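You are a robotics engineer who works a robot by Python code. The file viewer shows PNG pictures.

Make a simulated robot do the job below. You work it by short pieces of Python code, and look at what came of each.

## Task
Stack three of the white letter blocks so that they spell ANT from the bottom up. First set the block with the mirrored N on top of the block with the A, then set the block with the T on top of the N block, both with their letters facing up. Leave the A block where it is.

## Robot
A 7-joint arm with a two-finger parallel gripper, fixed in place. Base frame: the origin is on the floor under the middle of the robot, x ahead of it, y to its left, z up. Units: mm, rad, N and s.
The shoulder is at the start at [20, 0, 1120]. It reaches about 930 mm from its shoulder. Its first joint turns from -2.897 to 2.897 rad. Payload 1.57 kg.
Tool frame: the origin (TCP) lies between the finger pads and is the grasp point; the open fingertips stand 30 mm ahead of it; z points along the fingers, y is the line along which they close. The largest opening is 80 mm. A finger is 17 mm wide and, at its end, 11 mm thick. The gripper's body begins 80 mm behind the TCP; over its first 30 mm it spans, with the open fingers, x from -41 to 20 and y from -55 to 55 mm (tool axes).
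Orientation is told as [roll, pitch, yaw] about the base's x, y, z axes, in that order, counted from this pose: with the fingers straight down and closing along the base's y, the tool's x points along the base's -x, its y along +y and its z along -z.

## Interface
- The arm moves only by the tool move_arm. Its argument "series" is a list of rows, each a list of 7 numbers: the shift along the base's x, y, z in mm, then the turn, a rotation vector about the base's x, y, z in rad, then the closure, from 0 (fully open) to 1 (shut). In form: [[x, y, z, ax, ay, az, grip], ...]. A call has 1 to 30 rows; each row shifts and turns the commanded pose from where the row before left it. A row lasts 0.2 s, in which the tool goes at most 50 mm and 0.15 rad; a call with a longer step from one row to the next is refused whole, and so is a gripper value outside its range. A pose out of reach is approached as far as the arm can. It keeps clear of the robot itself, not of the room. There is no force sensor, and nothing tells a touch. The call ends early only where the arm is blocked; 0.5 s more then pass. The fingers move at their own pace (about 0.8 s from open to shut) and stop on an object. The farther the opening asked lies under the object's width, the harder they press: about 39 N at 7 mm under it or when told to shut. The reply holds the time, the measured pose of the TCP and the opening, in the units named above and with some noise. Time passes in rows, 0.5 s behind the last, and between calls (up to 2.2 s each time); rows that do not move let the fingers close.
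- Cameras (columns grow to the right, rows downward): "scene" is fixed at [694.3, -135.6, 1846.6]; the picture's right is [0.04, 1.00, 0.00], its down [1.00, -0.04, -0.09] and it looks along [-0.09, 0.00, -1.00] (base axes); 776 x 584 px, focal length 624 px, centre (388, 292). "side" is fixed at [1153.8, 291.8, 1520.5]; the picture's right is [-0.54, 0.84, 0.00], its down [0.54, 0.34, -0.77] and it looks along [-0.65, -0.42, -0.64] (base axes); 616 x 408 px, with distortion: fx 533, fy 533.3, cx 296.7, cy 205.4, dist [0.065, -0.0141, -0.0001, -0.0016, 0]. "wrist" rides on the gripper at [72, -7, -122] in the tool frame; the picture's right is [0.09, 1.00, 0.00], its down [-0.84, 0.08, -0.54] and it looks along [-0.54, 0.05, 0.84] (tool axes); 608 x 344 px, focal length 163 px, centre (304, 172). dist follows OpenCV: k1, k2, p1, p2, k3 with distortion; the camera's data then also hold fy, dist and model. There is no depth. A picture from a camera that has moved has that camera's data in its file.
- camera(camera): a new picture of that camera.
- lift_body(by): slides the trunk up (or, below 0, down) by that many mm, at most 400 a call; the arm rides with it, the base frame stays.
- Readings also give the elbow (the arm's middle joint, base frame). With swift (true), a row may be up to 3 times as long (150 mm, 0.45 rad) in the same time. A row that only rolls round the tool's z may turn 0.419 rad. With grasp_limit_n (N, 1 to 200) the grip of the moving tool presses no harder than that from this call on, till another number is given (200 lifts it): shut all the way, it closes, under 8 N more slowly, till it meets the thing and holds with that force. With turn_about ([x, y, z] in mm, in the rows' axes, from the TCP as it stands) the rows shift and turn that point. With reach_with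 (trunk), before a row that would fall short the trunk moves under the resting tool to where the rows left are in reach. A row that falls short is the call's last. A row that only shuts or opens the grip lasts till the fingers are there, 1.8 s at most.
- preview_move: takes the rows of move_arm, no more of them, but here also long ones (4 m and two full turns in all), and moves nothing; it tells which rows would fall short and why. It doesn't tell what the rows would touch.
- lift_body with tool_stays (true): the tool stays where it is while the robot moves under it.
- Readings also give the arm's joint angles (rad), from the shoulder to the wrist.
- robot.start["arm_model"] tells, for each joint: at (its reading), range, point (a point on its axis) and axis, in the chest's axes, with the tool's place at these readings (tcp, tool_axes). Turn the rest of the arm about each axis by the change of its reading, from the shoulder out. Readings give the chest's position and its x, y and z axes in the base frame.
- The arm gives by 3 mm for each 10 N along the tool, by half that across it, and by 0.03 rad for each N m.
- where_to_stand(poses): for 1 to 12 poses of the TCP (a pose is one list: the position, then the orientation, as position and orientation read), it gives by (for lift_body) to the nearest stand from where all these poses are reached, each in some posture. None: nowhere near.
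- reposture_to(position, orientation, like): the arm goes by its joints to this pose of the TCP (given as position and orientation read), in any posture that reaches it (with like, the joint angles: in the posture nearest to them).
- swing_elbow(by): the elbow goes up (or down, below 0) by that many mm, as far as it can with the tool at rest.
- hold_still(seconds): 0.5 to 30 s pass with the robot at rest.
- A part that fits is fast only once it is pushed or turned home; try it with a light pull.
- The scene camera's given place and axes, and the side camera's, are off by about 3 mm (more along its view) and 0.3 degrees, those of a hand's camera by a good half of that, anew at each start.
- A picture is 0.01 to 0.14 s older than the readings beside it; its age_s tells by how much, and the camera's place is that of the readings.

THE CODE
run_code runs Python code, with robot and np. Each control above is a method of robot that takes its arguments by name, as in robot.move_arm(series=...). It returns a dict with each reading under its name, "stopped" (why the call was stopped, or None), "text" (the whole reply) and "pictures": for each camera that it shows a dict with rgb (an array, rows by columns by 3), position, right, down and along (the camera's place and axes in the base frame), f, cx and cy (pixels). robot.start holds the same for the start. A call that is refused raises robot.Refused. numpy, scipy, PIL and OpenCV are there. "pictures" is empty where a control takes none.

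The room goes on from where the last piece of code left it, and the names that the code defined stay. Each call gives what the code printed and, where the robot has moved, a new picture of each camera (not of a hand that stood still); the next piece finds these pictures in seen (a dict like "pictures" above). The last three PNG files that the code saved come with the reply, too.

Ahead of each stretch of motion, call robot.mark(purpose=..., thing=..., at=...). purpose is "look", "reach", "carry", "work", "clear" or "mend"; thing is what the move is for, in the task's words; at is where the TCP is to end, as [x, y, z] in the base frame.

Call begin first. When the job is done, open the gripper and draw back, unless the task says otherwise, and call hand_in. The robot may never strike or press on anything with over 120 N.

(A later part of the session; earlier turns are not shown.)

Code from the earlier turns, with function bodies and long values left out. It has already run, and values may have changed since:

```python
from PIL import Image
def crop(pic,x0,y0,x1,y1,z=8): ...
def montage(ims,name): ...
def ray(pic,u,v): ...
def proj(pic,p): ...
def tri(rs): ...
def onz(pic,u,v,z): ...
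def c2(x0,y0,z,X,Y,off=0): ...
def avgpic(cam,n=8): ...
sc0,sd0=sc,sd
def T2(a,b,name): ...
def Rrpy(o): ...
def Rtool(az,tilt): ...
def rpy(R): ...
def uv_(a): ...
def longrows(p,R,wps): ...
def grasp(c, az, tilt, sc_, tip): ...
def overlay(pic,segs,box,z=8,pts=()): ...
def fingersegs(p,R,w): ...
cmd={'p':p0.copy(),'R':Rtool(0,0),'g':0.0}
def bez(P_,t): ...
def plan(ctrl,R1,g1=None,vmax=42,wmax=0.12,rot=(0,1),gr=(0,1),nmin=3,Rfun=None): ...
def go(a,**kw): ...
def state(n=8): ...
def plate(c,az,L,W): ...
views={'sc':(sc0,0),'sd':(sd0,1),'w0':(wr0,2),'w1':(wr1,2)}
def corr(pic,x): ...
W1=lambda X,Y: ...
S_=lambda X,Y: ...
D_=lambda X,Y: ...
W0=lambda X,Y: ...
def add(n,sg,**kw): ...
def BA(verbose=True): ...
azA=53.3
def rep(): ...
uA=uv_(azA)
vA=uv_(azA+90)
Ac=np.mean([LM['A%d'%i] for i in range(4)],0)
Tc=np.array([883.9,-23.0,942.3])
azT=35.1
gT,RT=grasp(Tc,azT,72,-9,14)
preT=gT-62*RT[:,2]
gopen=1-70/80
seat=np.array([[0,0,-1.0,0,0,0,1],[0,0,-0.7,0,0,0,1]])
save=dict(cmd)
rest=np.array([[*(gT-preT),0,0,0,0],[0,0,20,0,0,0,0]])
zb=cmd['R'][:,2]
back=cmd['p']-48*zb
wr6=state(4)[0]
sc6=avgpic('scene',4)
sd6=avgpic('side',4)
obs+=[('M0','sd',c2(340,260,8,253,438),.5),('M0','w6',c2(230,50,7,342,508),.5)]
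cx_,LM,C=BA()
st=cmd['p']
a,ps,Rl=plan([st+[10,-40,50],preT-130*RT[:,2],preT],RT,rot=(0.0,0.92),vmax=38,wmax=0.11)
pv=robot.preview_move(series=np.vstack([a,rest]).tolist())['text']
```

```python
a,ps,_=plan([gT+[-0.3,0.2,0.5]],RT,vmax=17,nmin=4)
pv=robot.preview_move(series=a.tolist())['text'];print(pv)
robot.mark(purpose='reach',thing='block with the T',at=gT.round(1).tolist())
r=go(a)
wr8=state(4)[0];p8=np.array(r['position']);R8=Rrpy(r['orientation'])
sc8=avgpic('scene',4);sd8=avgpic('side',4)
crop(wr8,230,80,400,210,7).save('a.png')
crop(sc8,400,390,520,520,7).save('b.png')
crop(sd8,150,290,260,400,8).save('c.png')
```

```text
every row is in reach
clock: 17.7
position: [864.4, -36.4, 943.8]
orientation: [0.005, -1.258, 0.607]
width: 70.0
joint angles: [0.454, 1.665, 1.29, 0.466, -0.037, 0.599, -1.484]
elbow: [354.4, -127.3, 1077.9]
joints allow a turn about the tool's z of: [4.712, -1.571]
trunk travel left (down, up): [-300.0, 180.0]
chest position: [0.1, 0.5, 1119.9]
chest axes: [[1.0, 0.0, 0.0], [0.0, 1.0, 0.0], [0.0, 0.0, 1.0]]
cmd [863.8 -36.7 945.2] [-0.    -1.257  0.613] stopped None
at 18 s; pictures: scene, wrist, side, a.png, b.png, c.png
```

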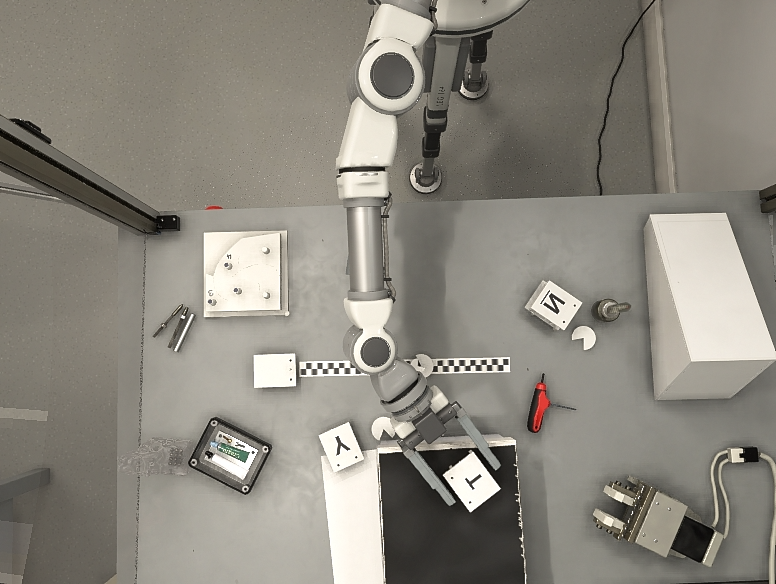

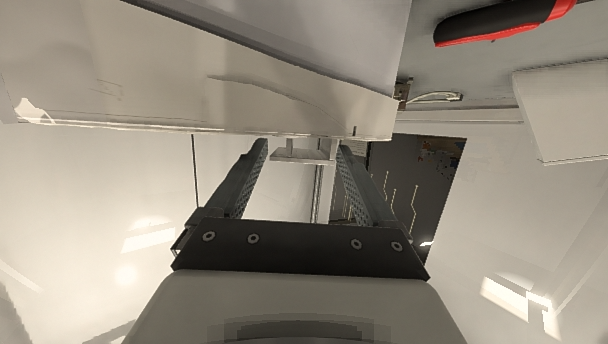

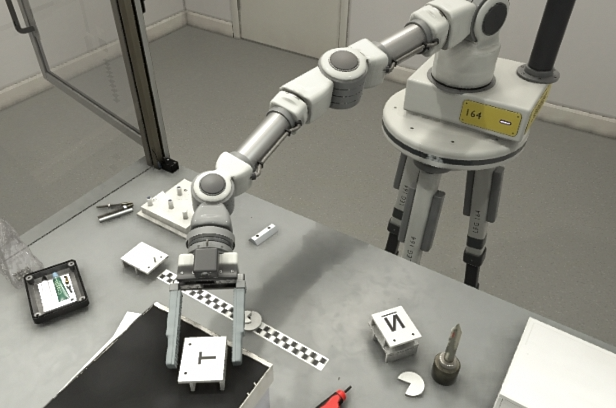

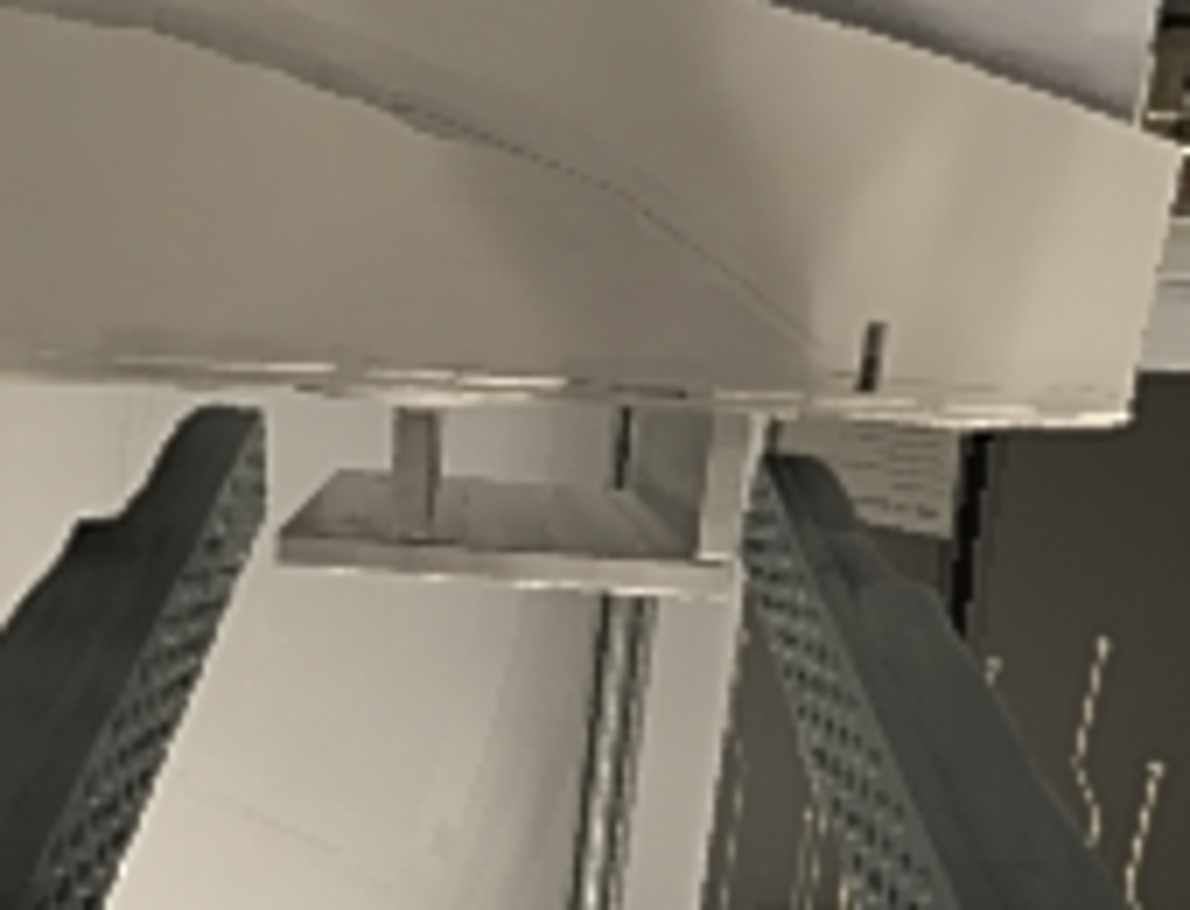

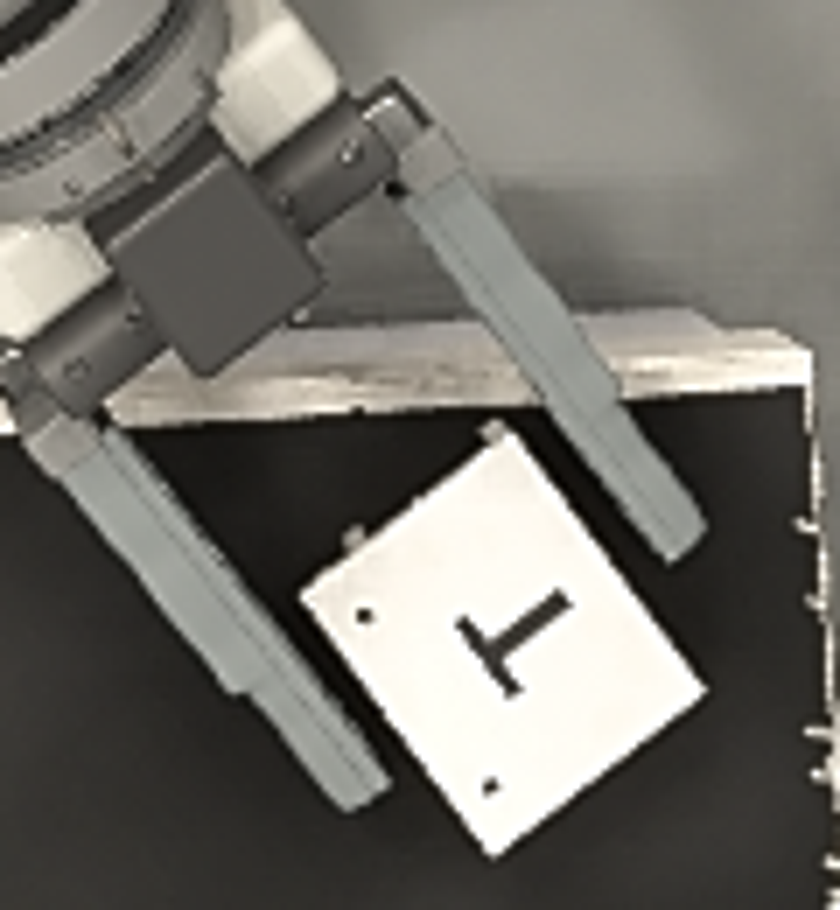

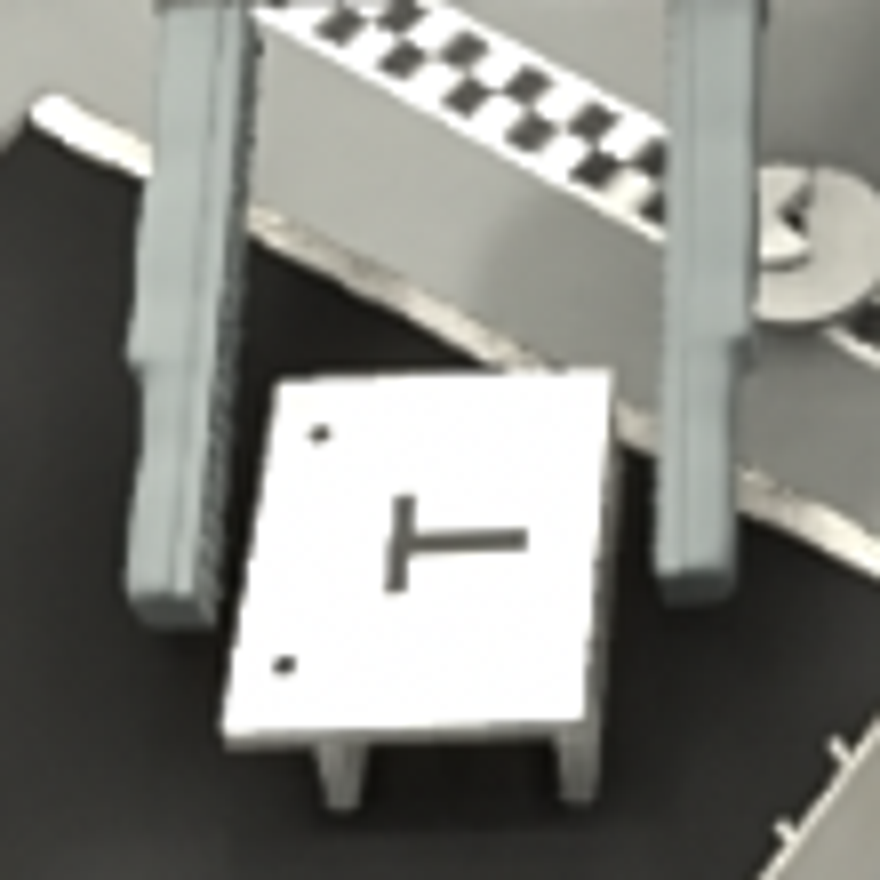

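```python
robot.mark(purpose='reach',thing='block with the T',at=gT.round(1).tolist())
r=go([[0,0,0,0,0,0,1.0]],grasp_limit_n=25)
wr9=state(4)[0];p9=np.array(r['position']);R9=Rrpy(r['orientation'])
sc9=avgpic('scene',4);sd9=avgpic('side',4)
crop(wr9,230,80,400,210,7).save('a.png')
crop(sc9,400,390,520,520,7).save('b.png')
crop(sd9,150,290,260,400,8).save('c.png')
```

```text
clock: 18.8
position: [864.4, -36.4, 943.9]
orientation: [0.005, -1.258, 0.607]
width: 53.5
joint angles: [0.454, 1.665, 1.29, 0.468, -0.037, 0.599, -1.484]
elbow: [354.4, -127.3, 1077.9]
joints allow a turn about the tool's z of: [4.712, -1.571]
trunk travel left (down, up): [-300.0, 180.0]
chest position: [0.1, 0.5, 1119.9]
chest axes: [[1.0, 0.0, 0.0], [0.0, 1.0, 0.0], [0.0, 0.0, 1.0]]
cmd [863.8 -36.7 945.2] [-0.    -1.257  0.613] stopped None
at 19 s; pictures: scene, wrist, side, a.png, b.png, c.png
```

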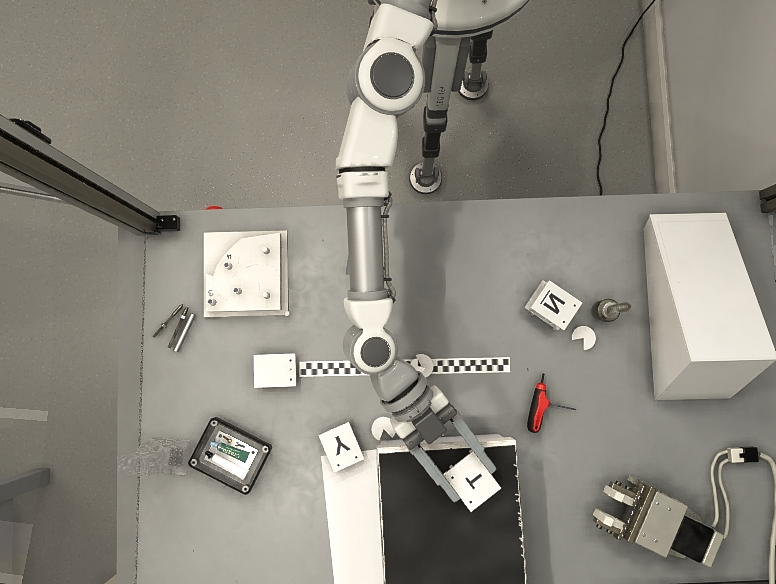

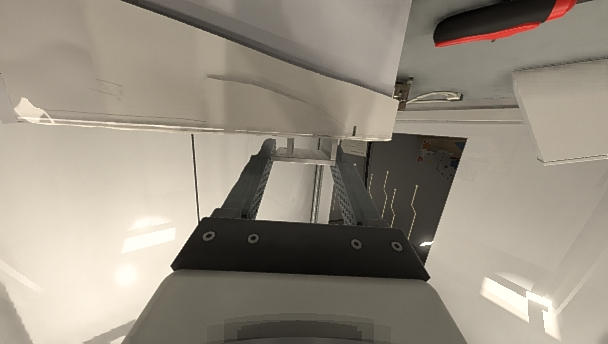

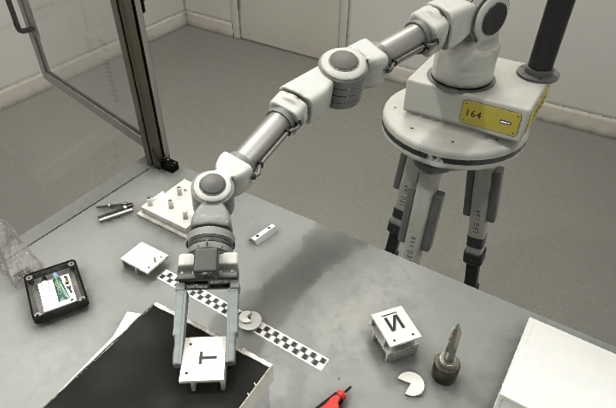

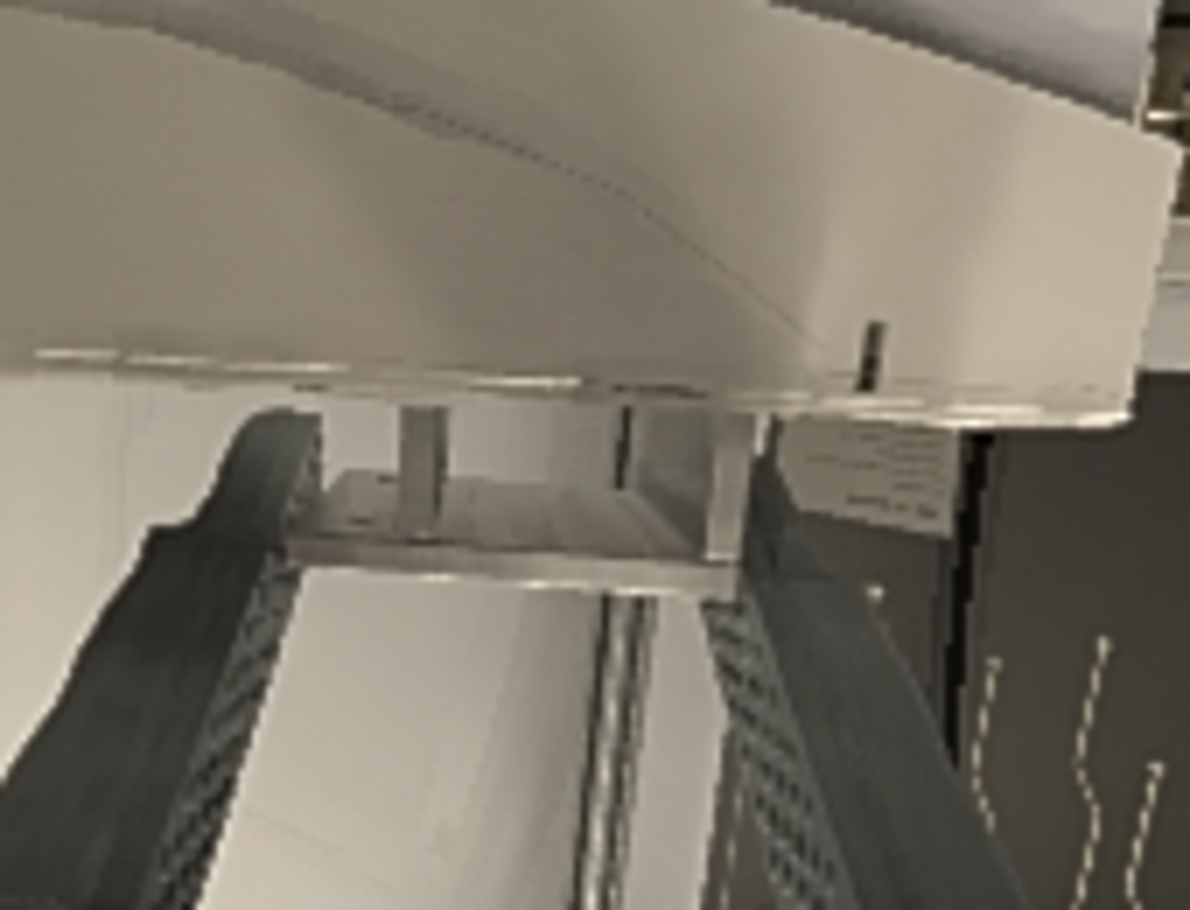

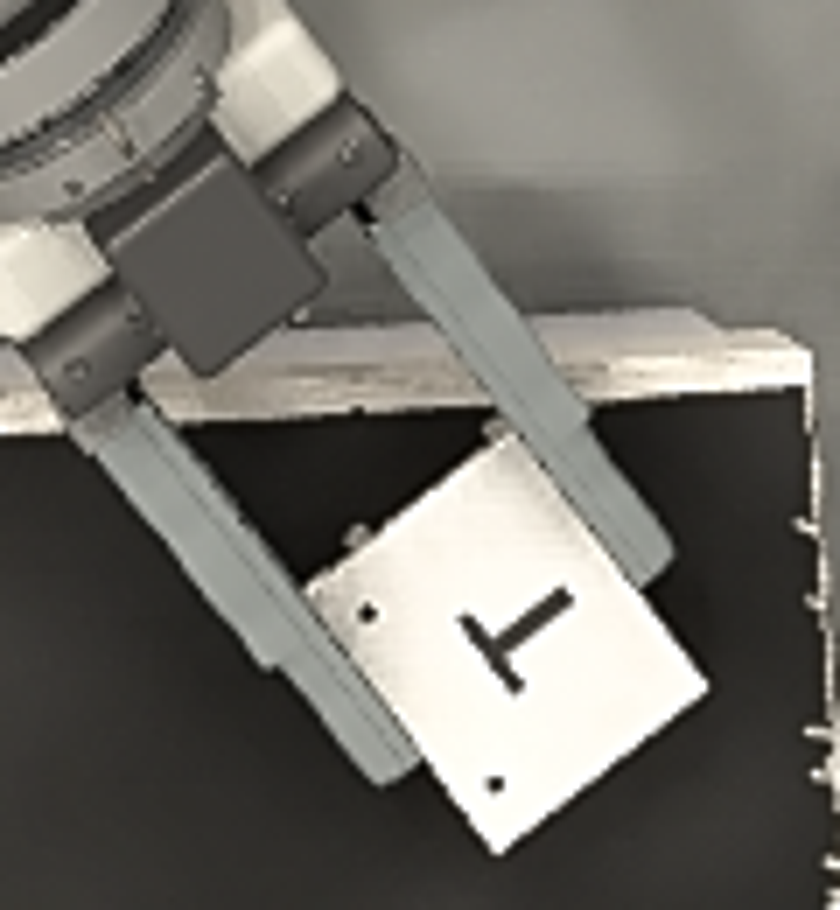

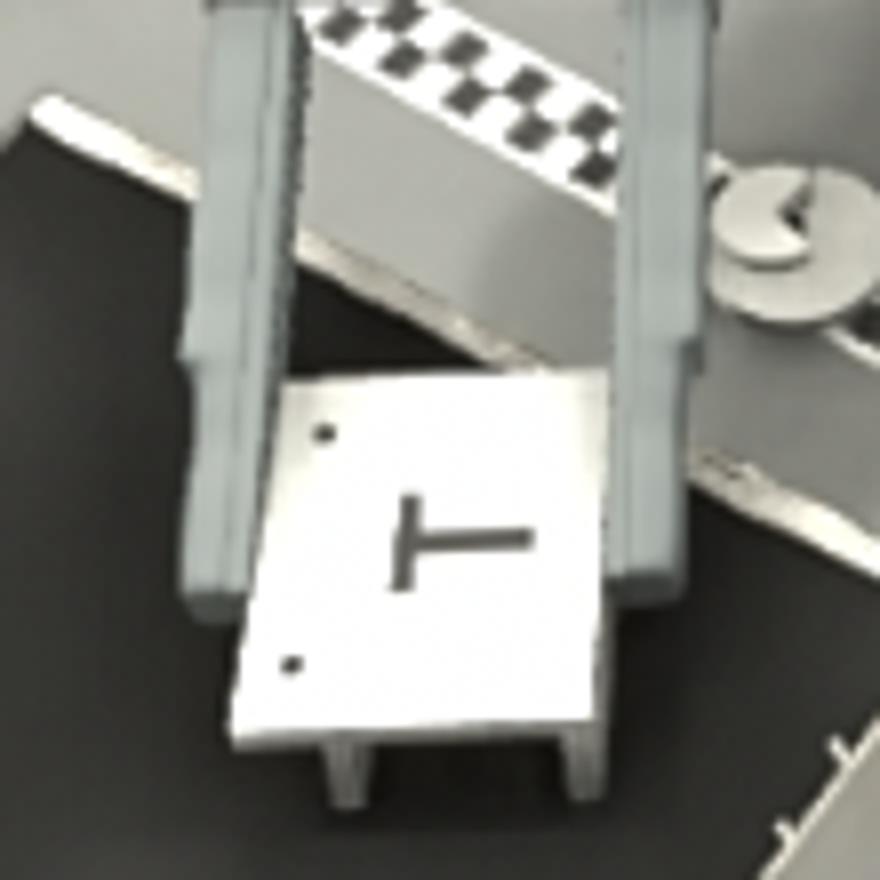

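```python
azP=azA-90
uP=uv_(azP)
RTp=Rtool(azP,72)
Ac=np.mean([LM['A%d'%i] for i in range(4)],0)
Mc=np.mean([LM['M%d'%i] for i in range(4)],0);print('N top',Mc.round(1),((Mc-Ac)@uA).round(1),((Mc-Ac)@vA).round(1))
Ttop=Mc-4.0*uA+[0,0,23.4]
plT=Ttop-23.8*uP+[0,0,1.5]
hovT=plT+[0,0,16]
st=cmd['p']
a,ps,Rl=plan([st+[-3,-2,60],st+[-60,-10,50],hovT+[30,-30,85],hovT+[0,0,60],hovT],RTp,rot=(0.08,0.88),vmax=36,wmax=0.11)
print(len(a),plT.round(1))
tip=np.array([640,227,921.])
for p,R in zip(ps,Rl):
    cam=p+R@[72,-7,-128];w=p-225*R[:,2];d=R.T@(tip-p)
    print(p.round(),'az',np.degrees(np.arctan2(R[1,2],R[0,2])).round(),'cam',cam.round(),'wrist',w.round(),'spike in tool',d.round())
after=np.array([[0,0,-17,0,0,0,0],[*(-15*uP+[0,0,40]),0,0,0,0],[*(-30*uP+[0,0,40]),0,0,0,0]])
print(robot.preview_move(series=np.vstack([a,after]).tolist())['text'])
```

```text
N top [631.6 139.4 846.7] 4.3 0.7
18 [610.2 150.4 871.6]
[863. -37. 949.] az 35.0 cam [ 750. -125.  921.] wrist [ 688. -160. 1019.] spike in tool [ 37. 344. -21.]
[860. -37. 962.] az 35.0 cam [ 747. -126.  933.] wrist [ 685. -160. 1031.] spike in tool [ 48. 343. -14.]
[847. -34. 977.] az 33.0 cam [ 730. -119.  948.] wrist [ 668. -152. 1047.] spike in tool [ 63. 332. -11.]
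[825. -24. 984.] az 27.0 cam [700. -97. 955.] wrist [ 635. -123. 1054.] spike in tool [ 75. 308. -27.]
[803. -12. 986.] az 21.0 cam [671. -71. 957.] wrist [ 604.  -89. 1055.] spike in tool [ 82. 282. -42.]
[782.   2. 985.] az 15.0 cam [645. -42. 956.] wrist [ 575.  -54. 1055.] spike in tool [ 85. 254. -54.]
[761.  17. 983.] az 9.0 cam [620. -13. 954.] wrist [ 550.  -18. 1053.] spike in tool [ 85. 227. -62.]
[741.  33. 980.] az 3.0 cam [598.  17. 951.] wrist [ 528.   20. 1050.] spike in tool [ 84. 200. -67.]
[722.  48. 976.] az -3.0 cam [578.  48. 947.] wrist [ 508.   58. 1046.] spike in tool [ 80. 175. -68.]
[703.  64. 972.] az -9.0 cam [559.  79. 943.] wrist [ 491.   96. 1041.] spike in tool [ 75. 151. -66.]
[684.  81. 966.] az -15.0 cam [543. 110. 937.] wrist [ 477.  135. 1036.] spike in tool [ 67. 130. -62.]
[666.  97. 959.] az -21.0 cam [529. 141. 930.] wrist [ 465.  172. 1029.] spike in tool [ 58. 113. -55.]
[648. 113. 951.] az -27.0 cam [516. 171. 922.] wrist [ 457.  209. 1020.] spike in tool [ 46.  98. -46.]
[632. 129. 940.] az -33.0 cam [507. 201. 911.] wrist [ 451.  244. 1009.] spike in tool [ 32.  87. -38.]
[618. 143. 923.] az -37.0 cam [498. 223. 894.] wrist [446. 270. 993.] spike in tool [ 12.  81. -31.]
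[611. 149. 904.] az -37.0 cam [492. 230. 875.] wrist [440. 277. 974.] spike in tool [ -8.  80. -28.]
[610. 150. 892.] az -37.0 cam [491. 231. 863.] wrist [439. 278. 961.] spike in tool [-21.  79. -30.]
[610. 150. 888.] az -37.0 cam [491. 231. 859.] wrist [439. 278. 957.] spike in tool [-25.  79. -31.]
every row is in reach
at 19 s; pictures: scene, wrist, side
```

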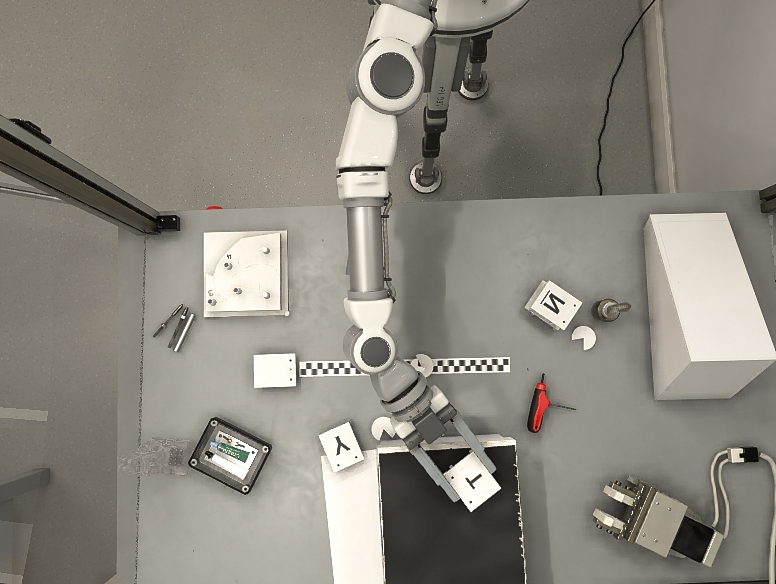

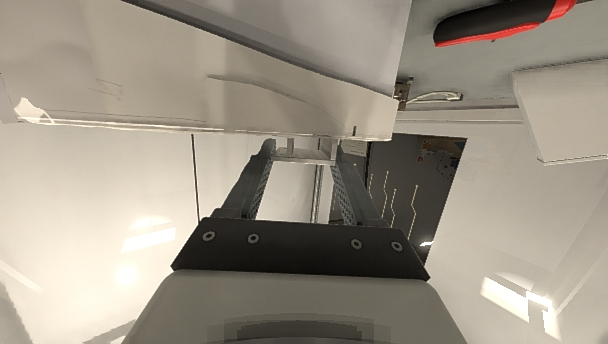

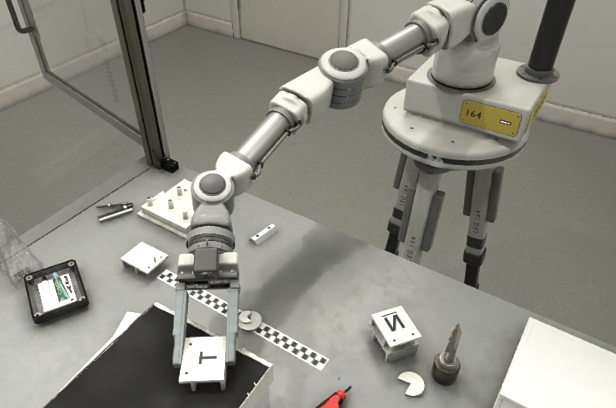

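```python
robot.mark(purpose='carry',thing='block with the T',at=plT.round(1).tolist())
r=go(a)
wrA=state(4)[0];pA=np.array(r['position']);RA=Rrpy(r['orientation'])
scA=avgpic('scene',4);sdA=avgpic('side',4)
crop(wrA,230,70,400,200,7).save('a.png')
crop(scA,490,230,640,360,7).save('b.png')
crop(sdA,340,250,480,390,7).save('c.png')
```

```text
clock: 22.9
position: [612.0, 149.8, 888.1]
orientation: [-0.011, -1.258, -0.623]
width: 53.5
joint angles: [0.096, 1.463, 1.002, 1.639, 0.661, -1.826, -0.836]
elbow: [382.3, -4.5, 1137.3]
joints allow a turn about the tool's z of: [4.363, -2.443]
trunk travel left (down, up): [-300.0, 180.0]
chest position: [-0.1, -0.5, 1118.3]
chest axes: [[1.0, 0.0, 0.0], [0.0, 1.0, 0.0], [0.0, 0.0, 1.0]]
cmd [610.2 150.4 887.6] [ 0.    -1.257 -0.641] stopped None
at 23 s; pictures: scene, wrist, side, a.png, b.png, c.png
```

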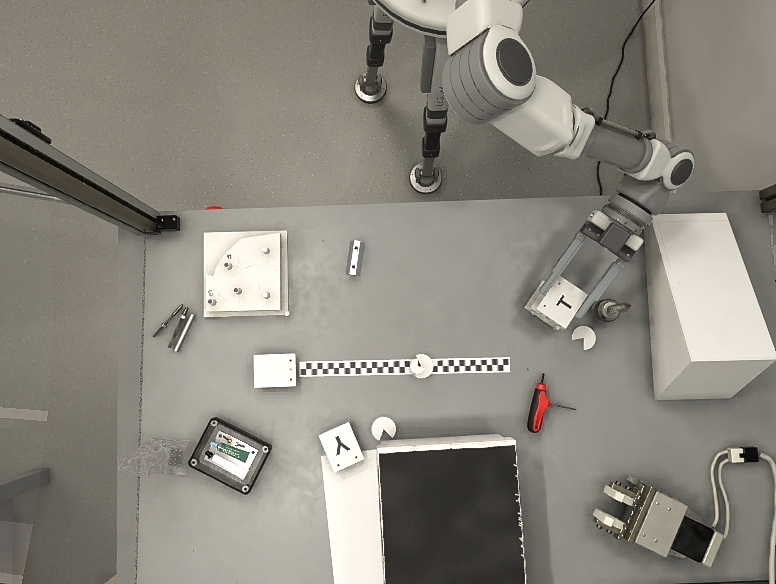

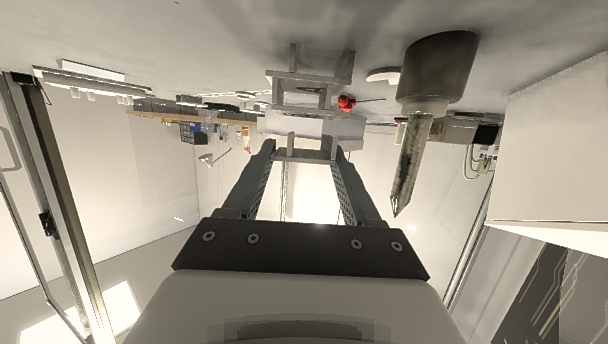

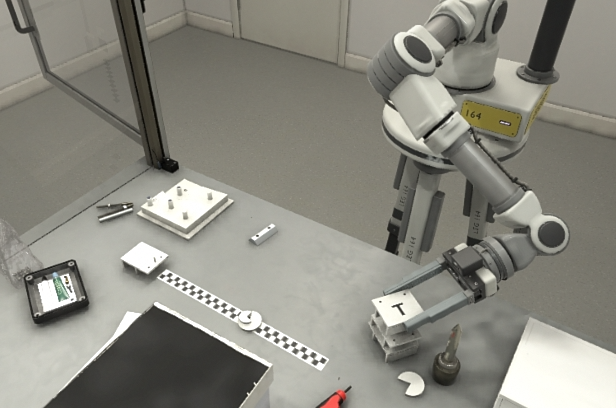

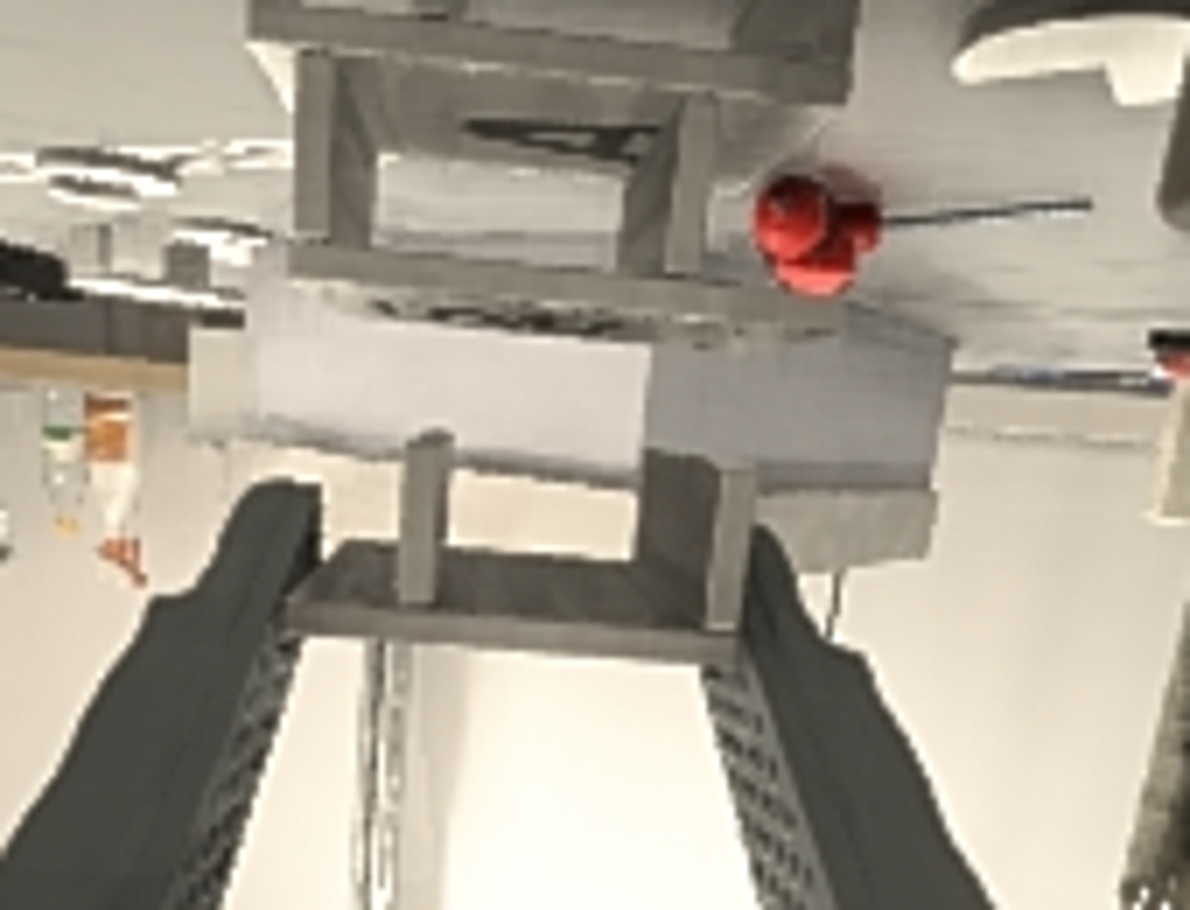

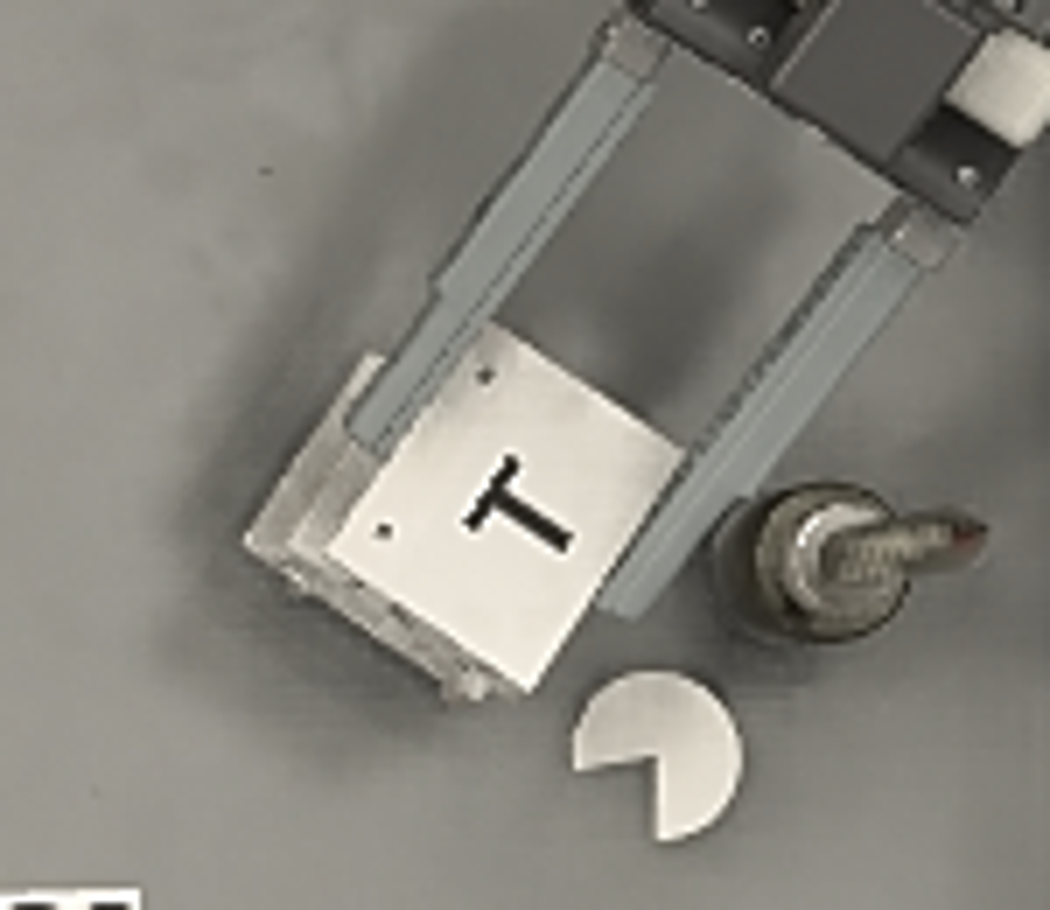

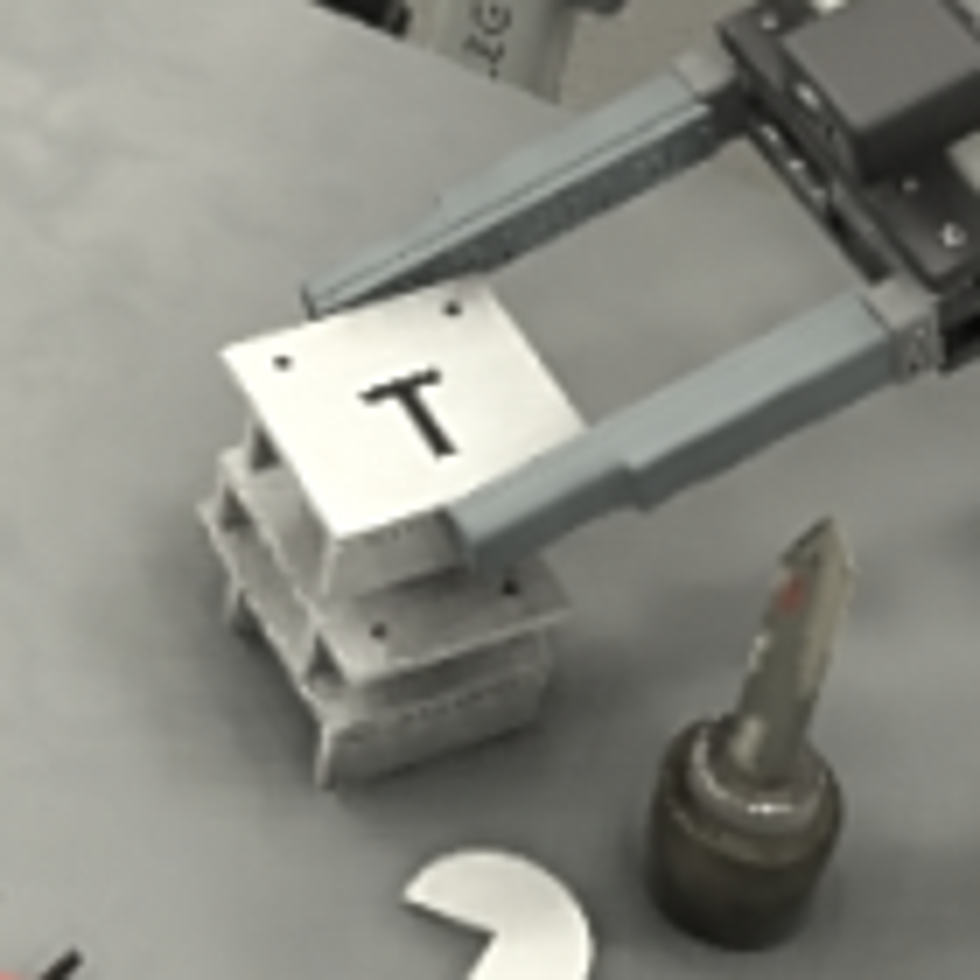

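```python
Csc,Csd,Cw=corr(scA,cx_[0]),corr(sdA,cx_[1]),corr(wrA,cx_[2])
for n,a_,b_ in [('dot',(485,375),(453,308)),('dot',(384,530),(282,362)),('c',(325,551),(219,353)),('c',(528,692),(336,538))]:
    p,e=tri([ray(Csc,*c2(490,230,7,*a_)),ray(Csd,*c2(340,250,7,*b_))]);d=p-Ac
    print(n,np.round([d@uA,d@vA,p[2]],1),np.round(e,1))
def onplane(pic,uv,p0_,n):
    o,d=ray(pic,*uv);return o+d*((p0_-o)@n)/(d@n)
Wv=lambda X,Y:c2(230,70,7,X,Y)
for n,uv,vv in [('A top L',(247,38),27.5),('A top R',(846,104),27.5),('N top L',(287,278),28),('N top R',(836,329),28),('N wall1 foot',(298,50),28),('N wall2 foot',(720,97),28),('N wall2 foot',(680,93),28),
   ('T top L',(290,628),30.5),('T top R',(737,668),30.5),('T leg1 foot',(402,445),30.5),('T leg1 foot',(443,448),30.5),('T leg2 foot',(719,468),30.5),('T leg2 foot',(756,470),30.5)]:
    p=onplane(Cw,Wv(*uv),Ac+vv*vA,vA);print(n,np.round([(p-Ac)@uA,p[2]],1))
print(RA[:,1].round(4),R9[:,1].round(4),np.degrees(np.arctan2(RA[1,2],RA[0,2])))
crop(wrA,250,30,380,175,7).save('a.png')
```

```text
dot [-18.4  22.6 886.6] [0.4 0.4]
dot [-18.  -19.3 886.2] [0.2 0.2]
c [-26.  -30.5 884.9] [0.3 0.3]
c [ 27.9 -30.8 885.8] [0.1 0.1]
A top L [-33.  825.8]
A top R [ 32.1 825.4]
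N top L [-27.7 849.4]
N top R [ 34.8 848.8]
N wall1 foot [-27.5 826.5]
N wall2 foot [ 18.1 826.3]
N wall2 foot [ 13.7 826.4]
T top L [-25.4 888.5]
T top R [ 28.5 888.7]
T leg1 foot [-13.6 866.2]
T leg1 foot [ -9.  866.1]
T leg2 foot [ 23.  865.4]
T leg2 foot [ 27.3 865.2]
[ 0.5919  0.806  -0.0034] [-0.5743  0.8186  0.0015] -36.357662944288045
at 23 s; pictures: a.png
```

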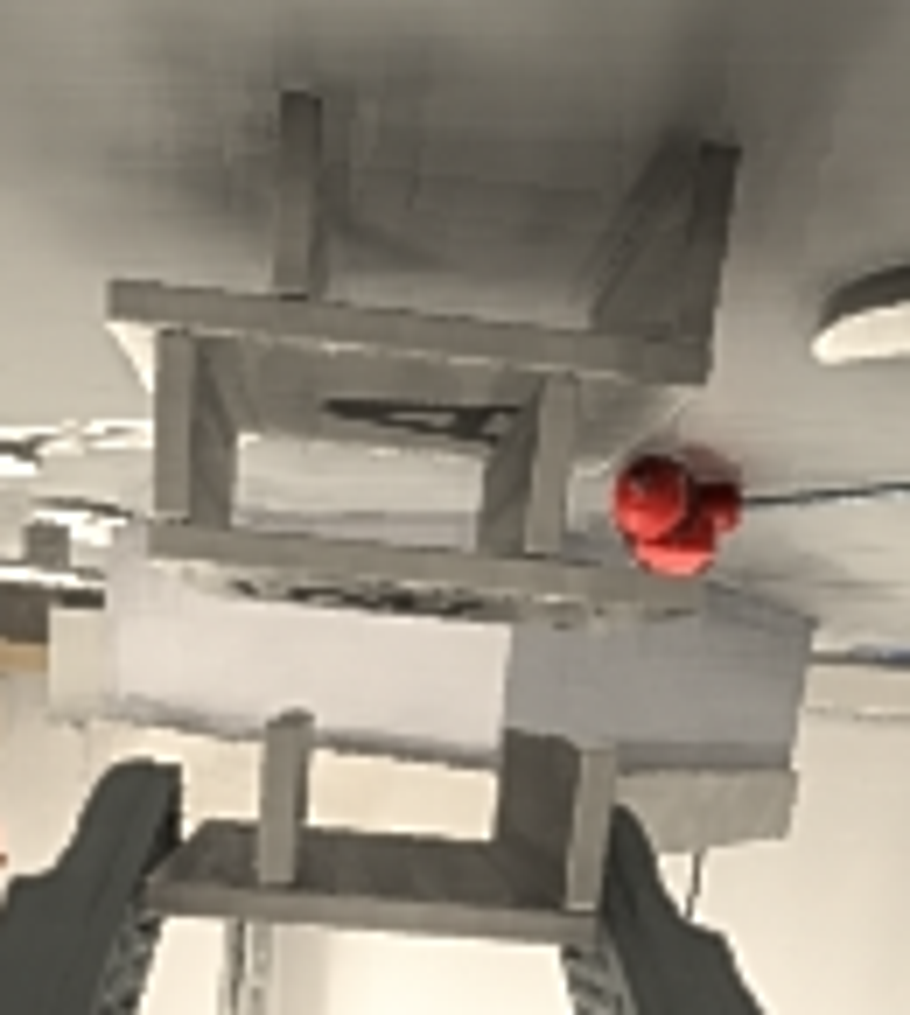

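```python
tgt=cmd['p']+[0,0,-16.8]-0.7*uA
a,ps,_=plan([tgt],cmd['R'],vmax=5,nmin=4)
print(a[:,2].round(1))
robot.mark(purpose='carry',thing='block with the T',at=tgt.round(1).tolist())
r=go(a)
wrB=state(4)[0]
crop(wrB,250,50,380,185,7).save('a.png')
crop(avgpic('side',4),340,250,480,390,7).save('c.png')
```

```text
[-0.9 -2.8 -4.7 -4.7 -2.8 -0.9]
clock: 24.2
position: [609.9, 150.4, 871.6]
orientation: [0.0, -1.263, -0.636]
width: 53.5
joint angles: [0.086, 1.489, 0.979, 1.621, 0.648, -1.819, -0.813]
elbow: [380.7, -1.5, 1128.7]
joints allow a turn about the tool's z of: [4.363, -2.443]
trunk travel left (down, up): [-300.0, 180.0]
chest position: [-0.3, -0.6, 1118.4]
chest axes: [[1.0, 0.0, 0.0003], [0.0, 1.0, 0.0001], [-0.0003, -0.0001, 1.0]]
cmd [609.7 149.8 870.8] [ 0.    -1.257 -0.641] stopped None
at 24 s; pictures: scene, wrist, side, a.png, c.png
```

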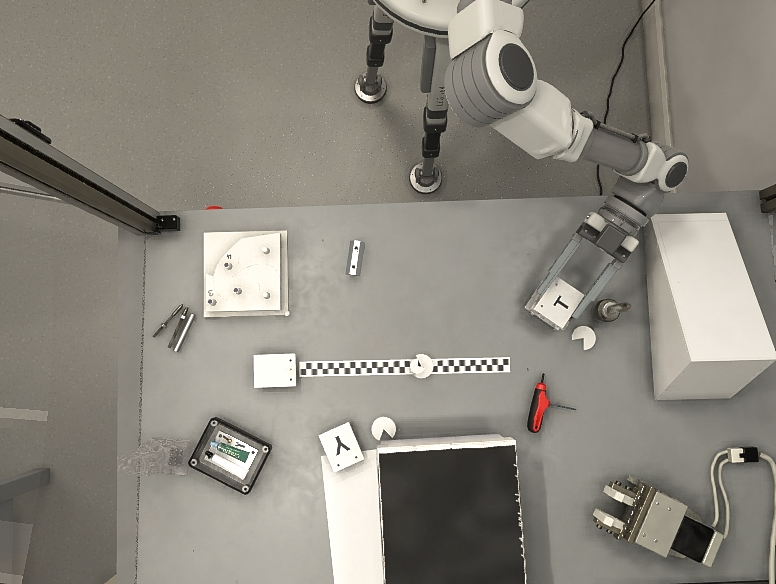

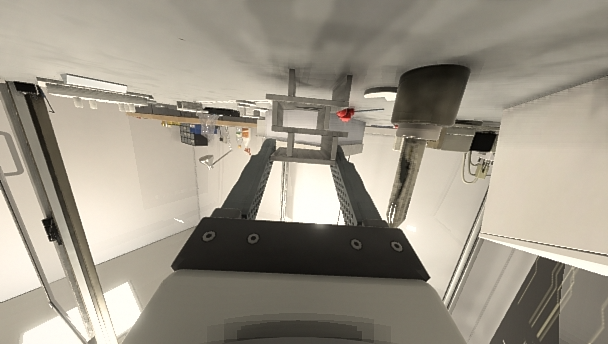

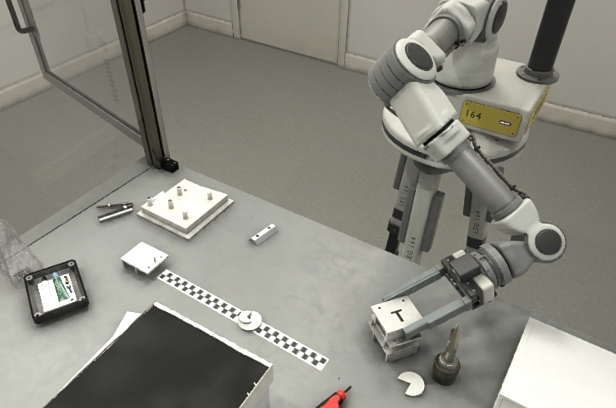

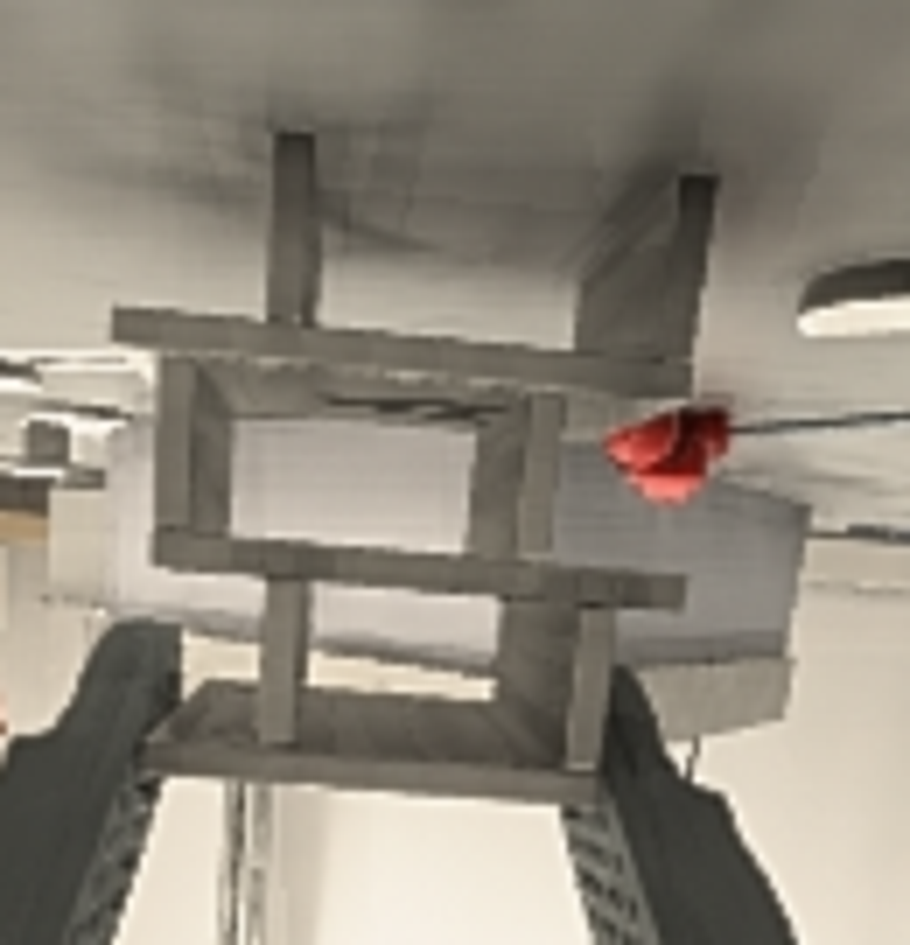

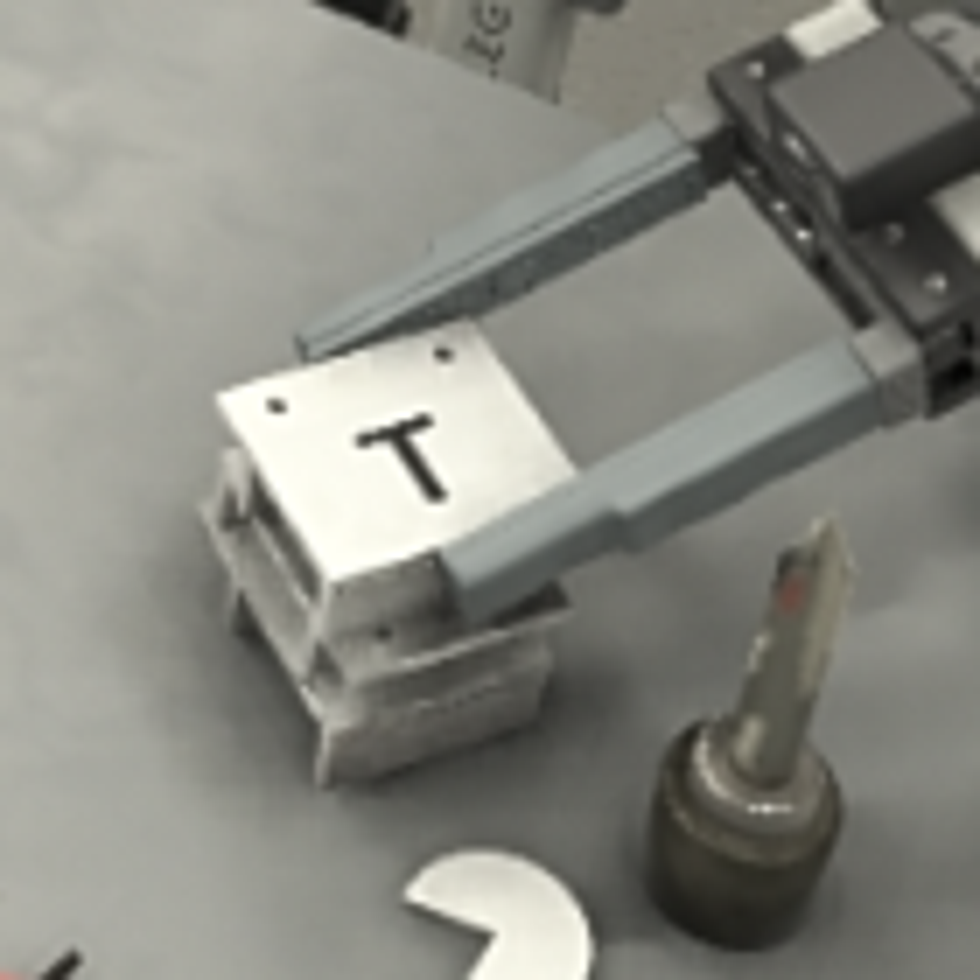

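```python
st=cmd['p'];end=st-45*uP+[0,0,125]
cmd['g']=gopen
a,ps,_=plan([st-8*uP+[0,0,50],end],cmd['R'],g1=0.0,gr=(0.6,1.0),vmax=32)
print(np.round(ps))
pv=robot.preview_move(series=a.tolist())['text'];print(pv)
if 'every row is in reach' in pv:
    robot.mark(purpose='clear',thing='block with the T',at=end.round(1).tolist())
    r=go(np.vstack([[0,0,0,0,0,0,gopen],a]))
    scC=avgpic('scene',6);sdC=avgpic('side',6)
    montage([crop(scC,490,230,640,360,5),crop(sdC,340,260,480,390,5)],'a.png')
    d=np.abs(scC['rgb'].astype(float)/scC['rgb'].mean()-sc0['rgb'].astype(float)/sc0['rgb'].mean()).mean(2)
    Image.fromarray(np.clip(d*400,0,255).astype(np.uint8)).save('b.png')
else: cmd['g']=1.0
```

```text
[[609. 150. 875.]
 [607. 152. 888.]
 [602. 155. 910.]
 [595. 161. 935.]
 [587. 167. 960.]
 [580. 172. 980.]
 [575. 176. 992.]
 [574. 177. 996.]]
every row is in reach
clock: 26.7
position: [573.7, 177.9, 994.6]
orientation: [-0.017, -1.257, -0.622]
width: 79.3
joint angles: [-0.037, 1.086, 0.894, 1.785, 1.056, -1.754, -0.735]
elbow: [348.9, 38.3, 1271.8]
joints allow a turn about the tool's z of: [3.84, -2.269]
trunk travel left (down, up): [-300.0, 180.0]
chest position: [-0.7, -0.2, 1121.1]
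chest axes: [[1.0, 0.0, 0.0], [0.0, 1.0, 0.0], [0.0, 0.0, 1.0]]
cmd [573.7 176.7 995.8] [ 0.    -1.257 -0.641] stopped None
at 27 s; pictures: scene, wrist, side, a.png, b.png
```

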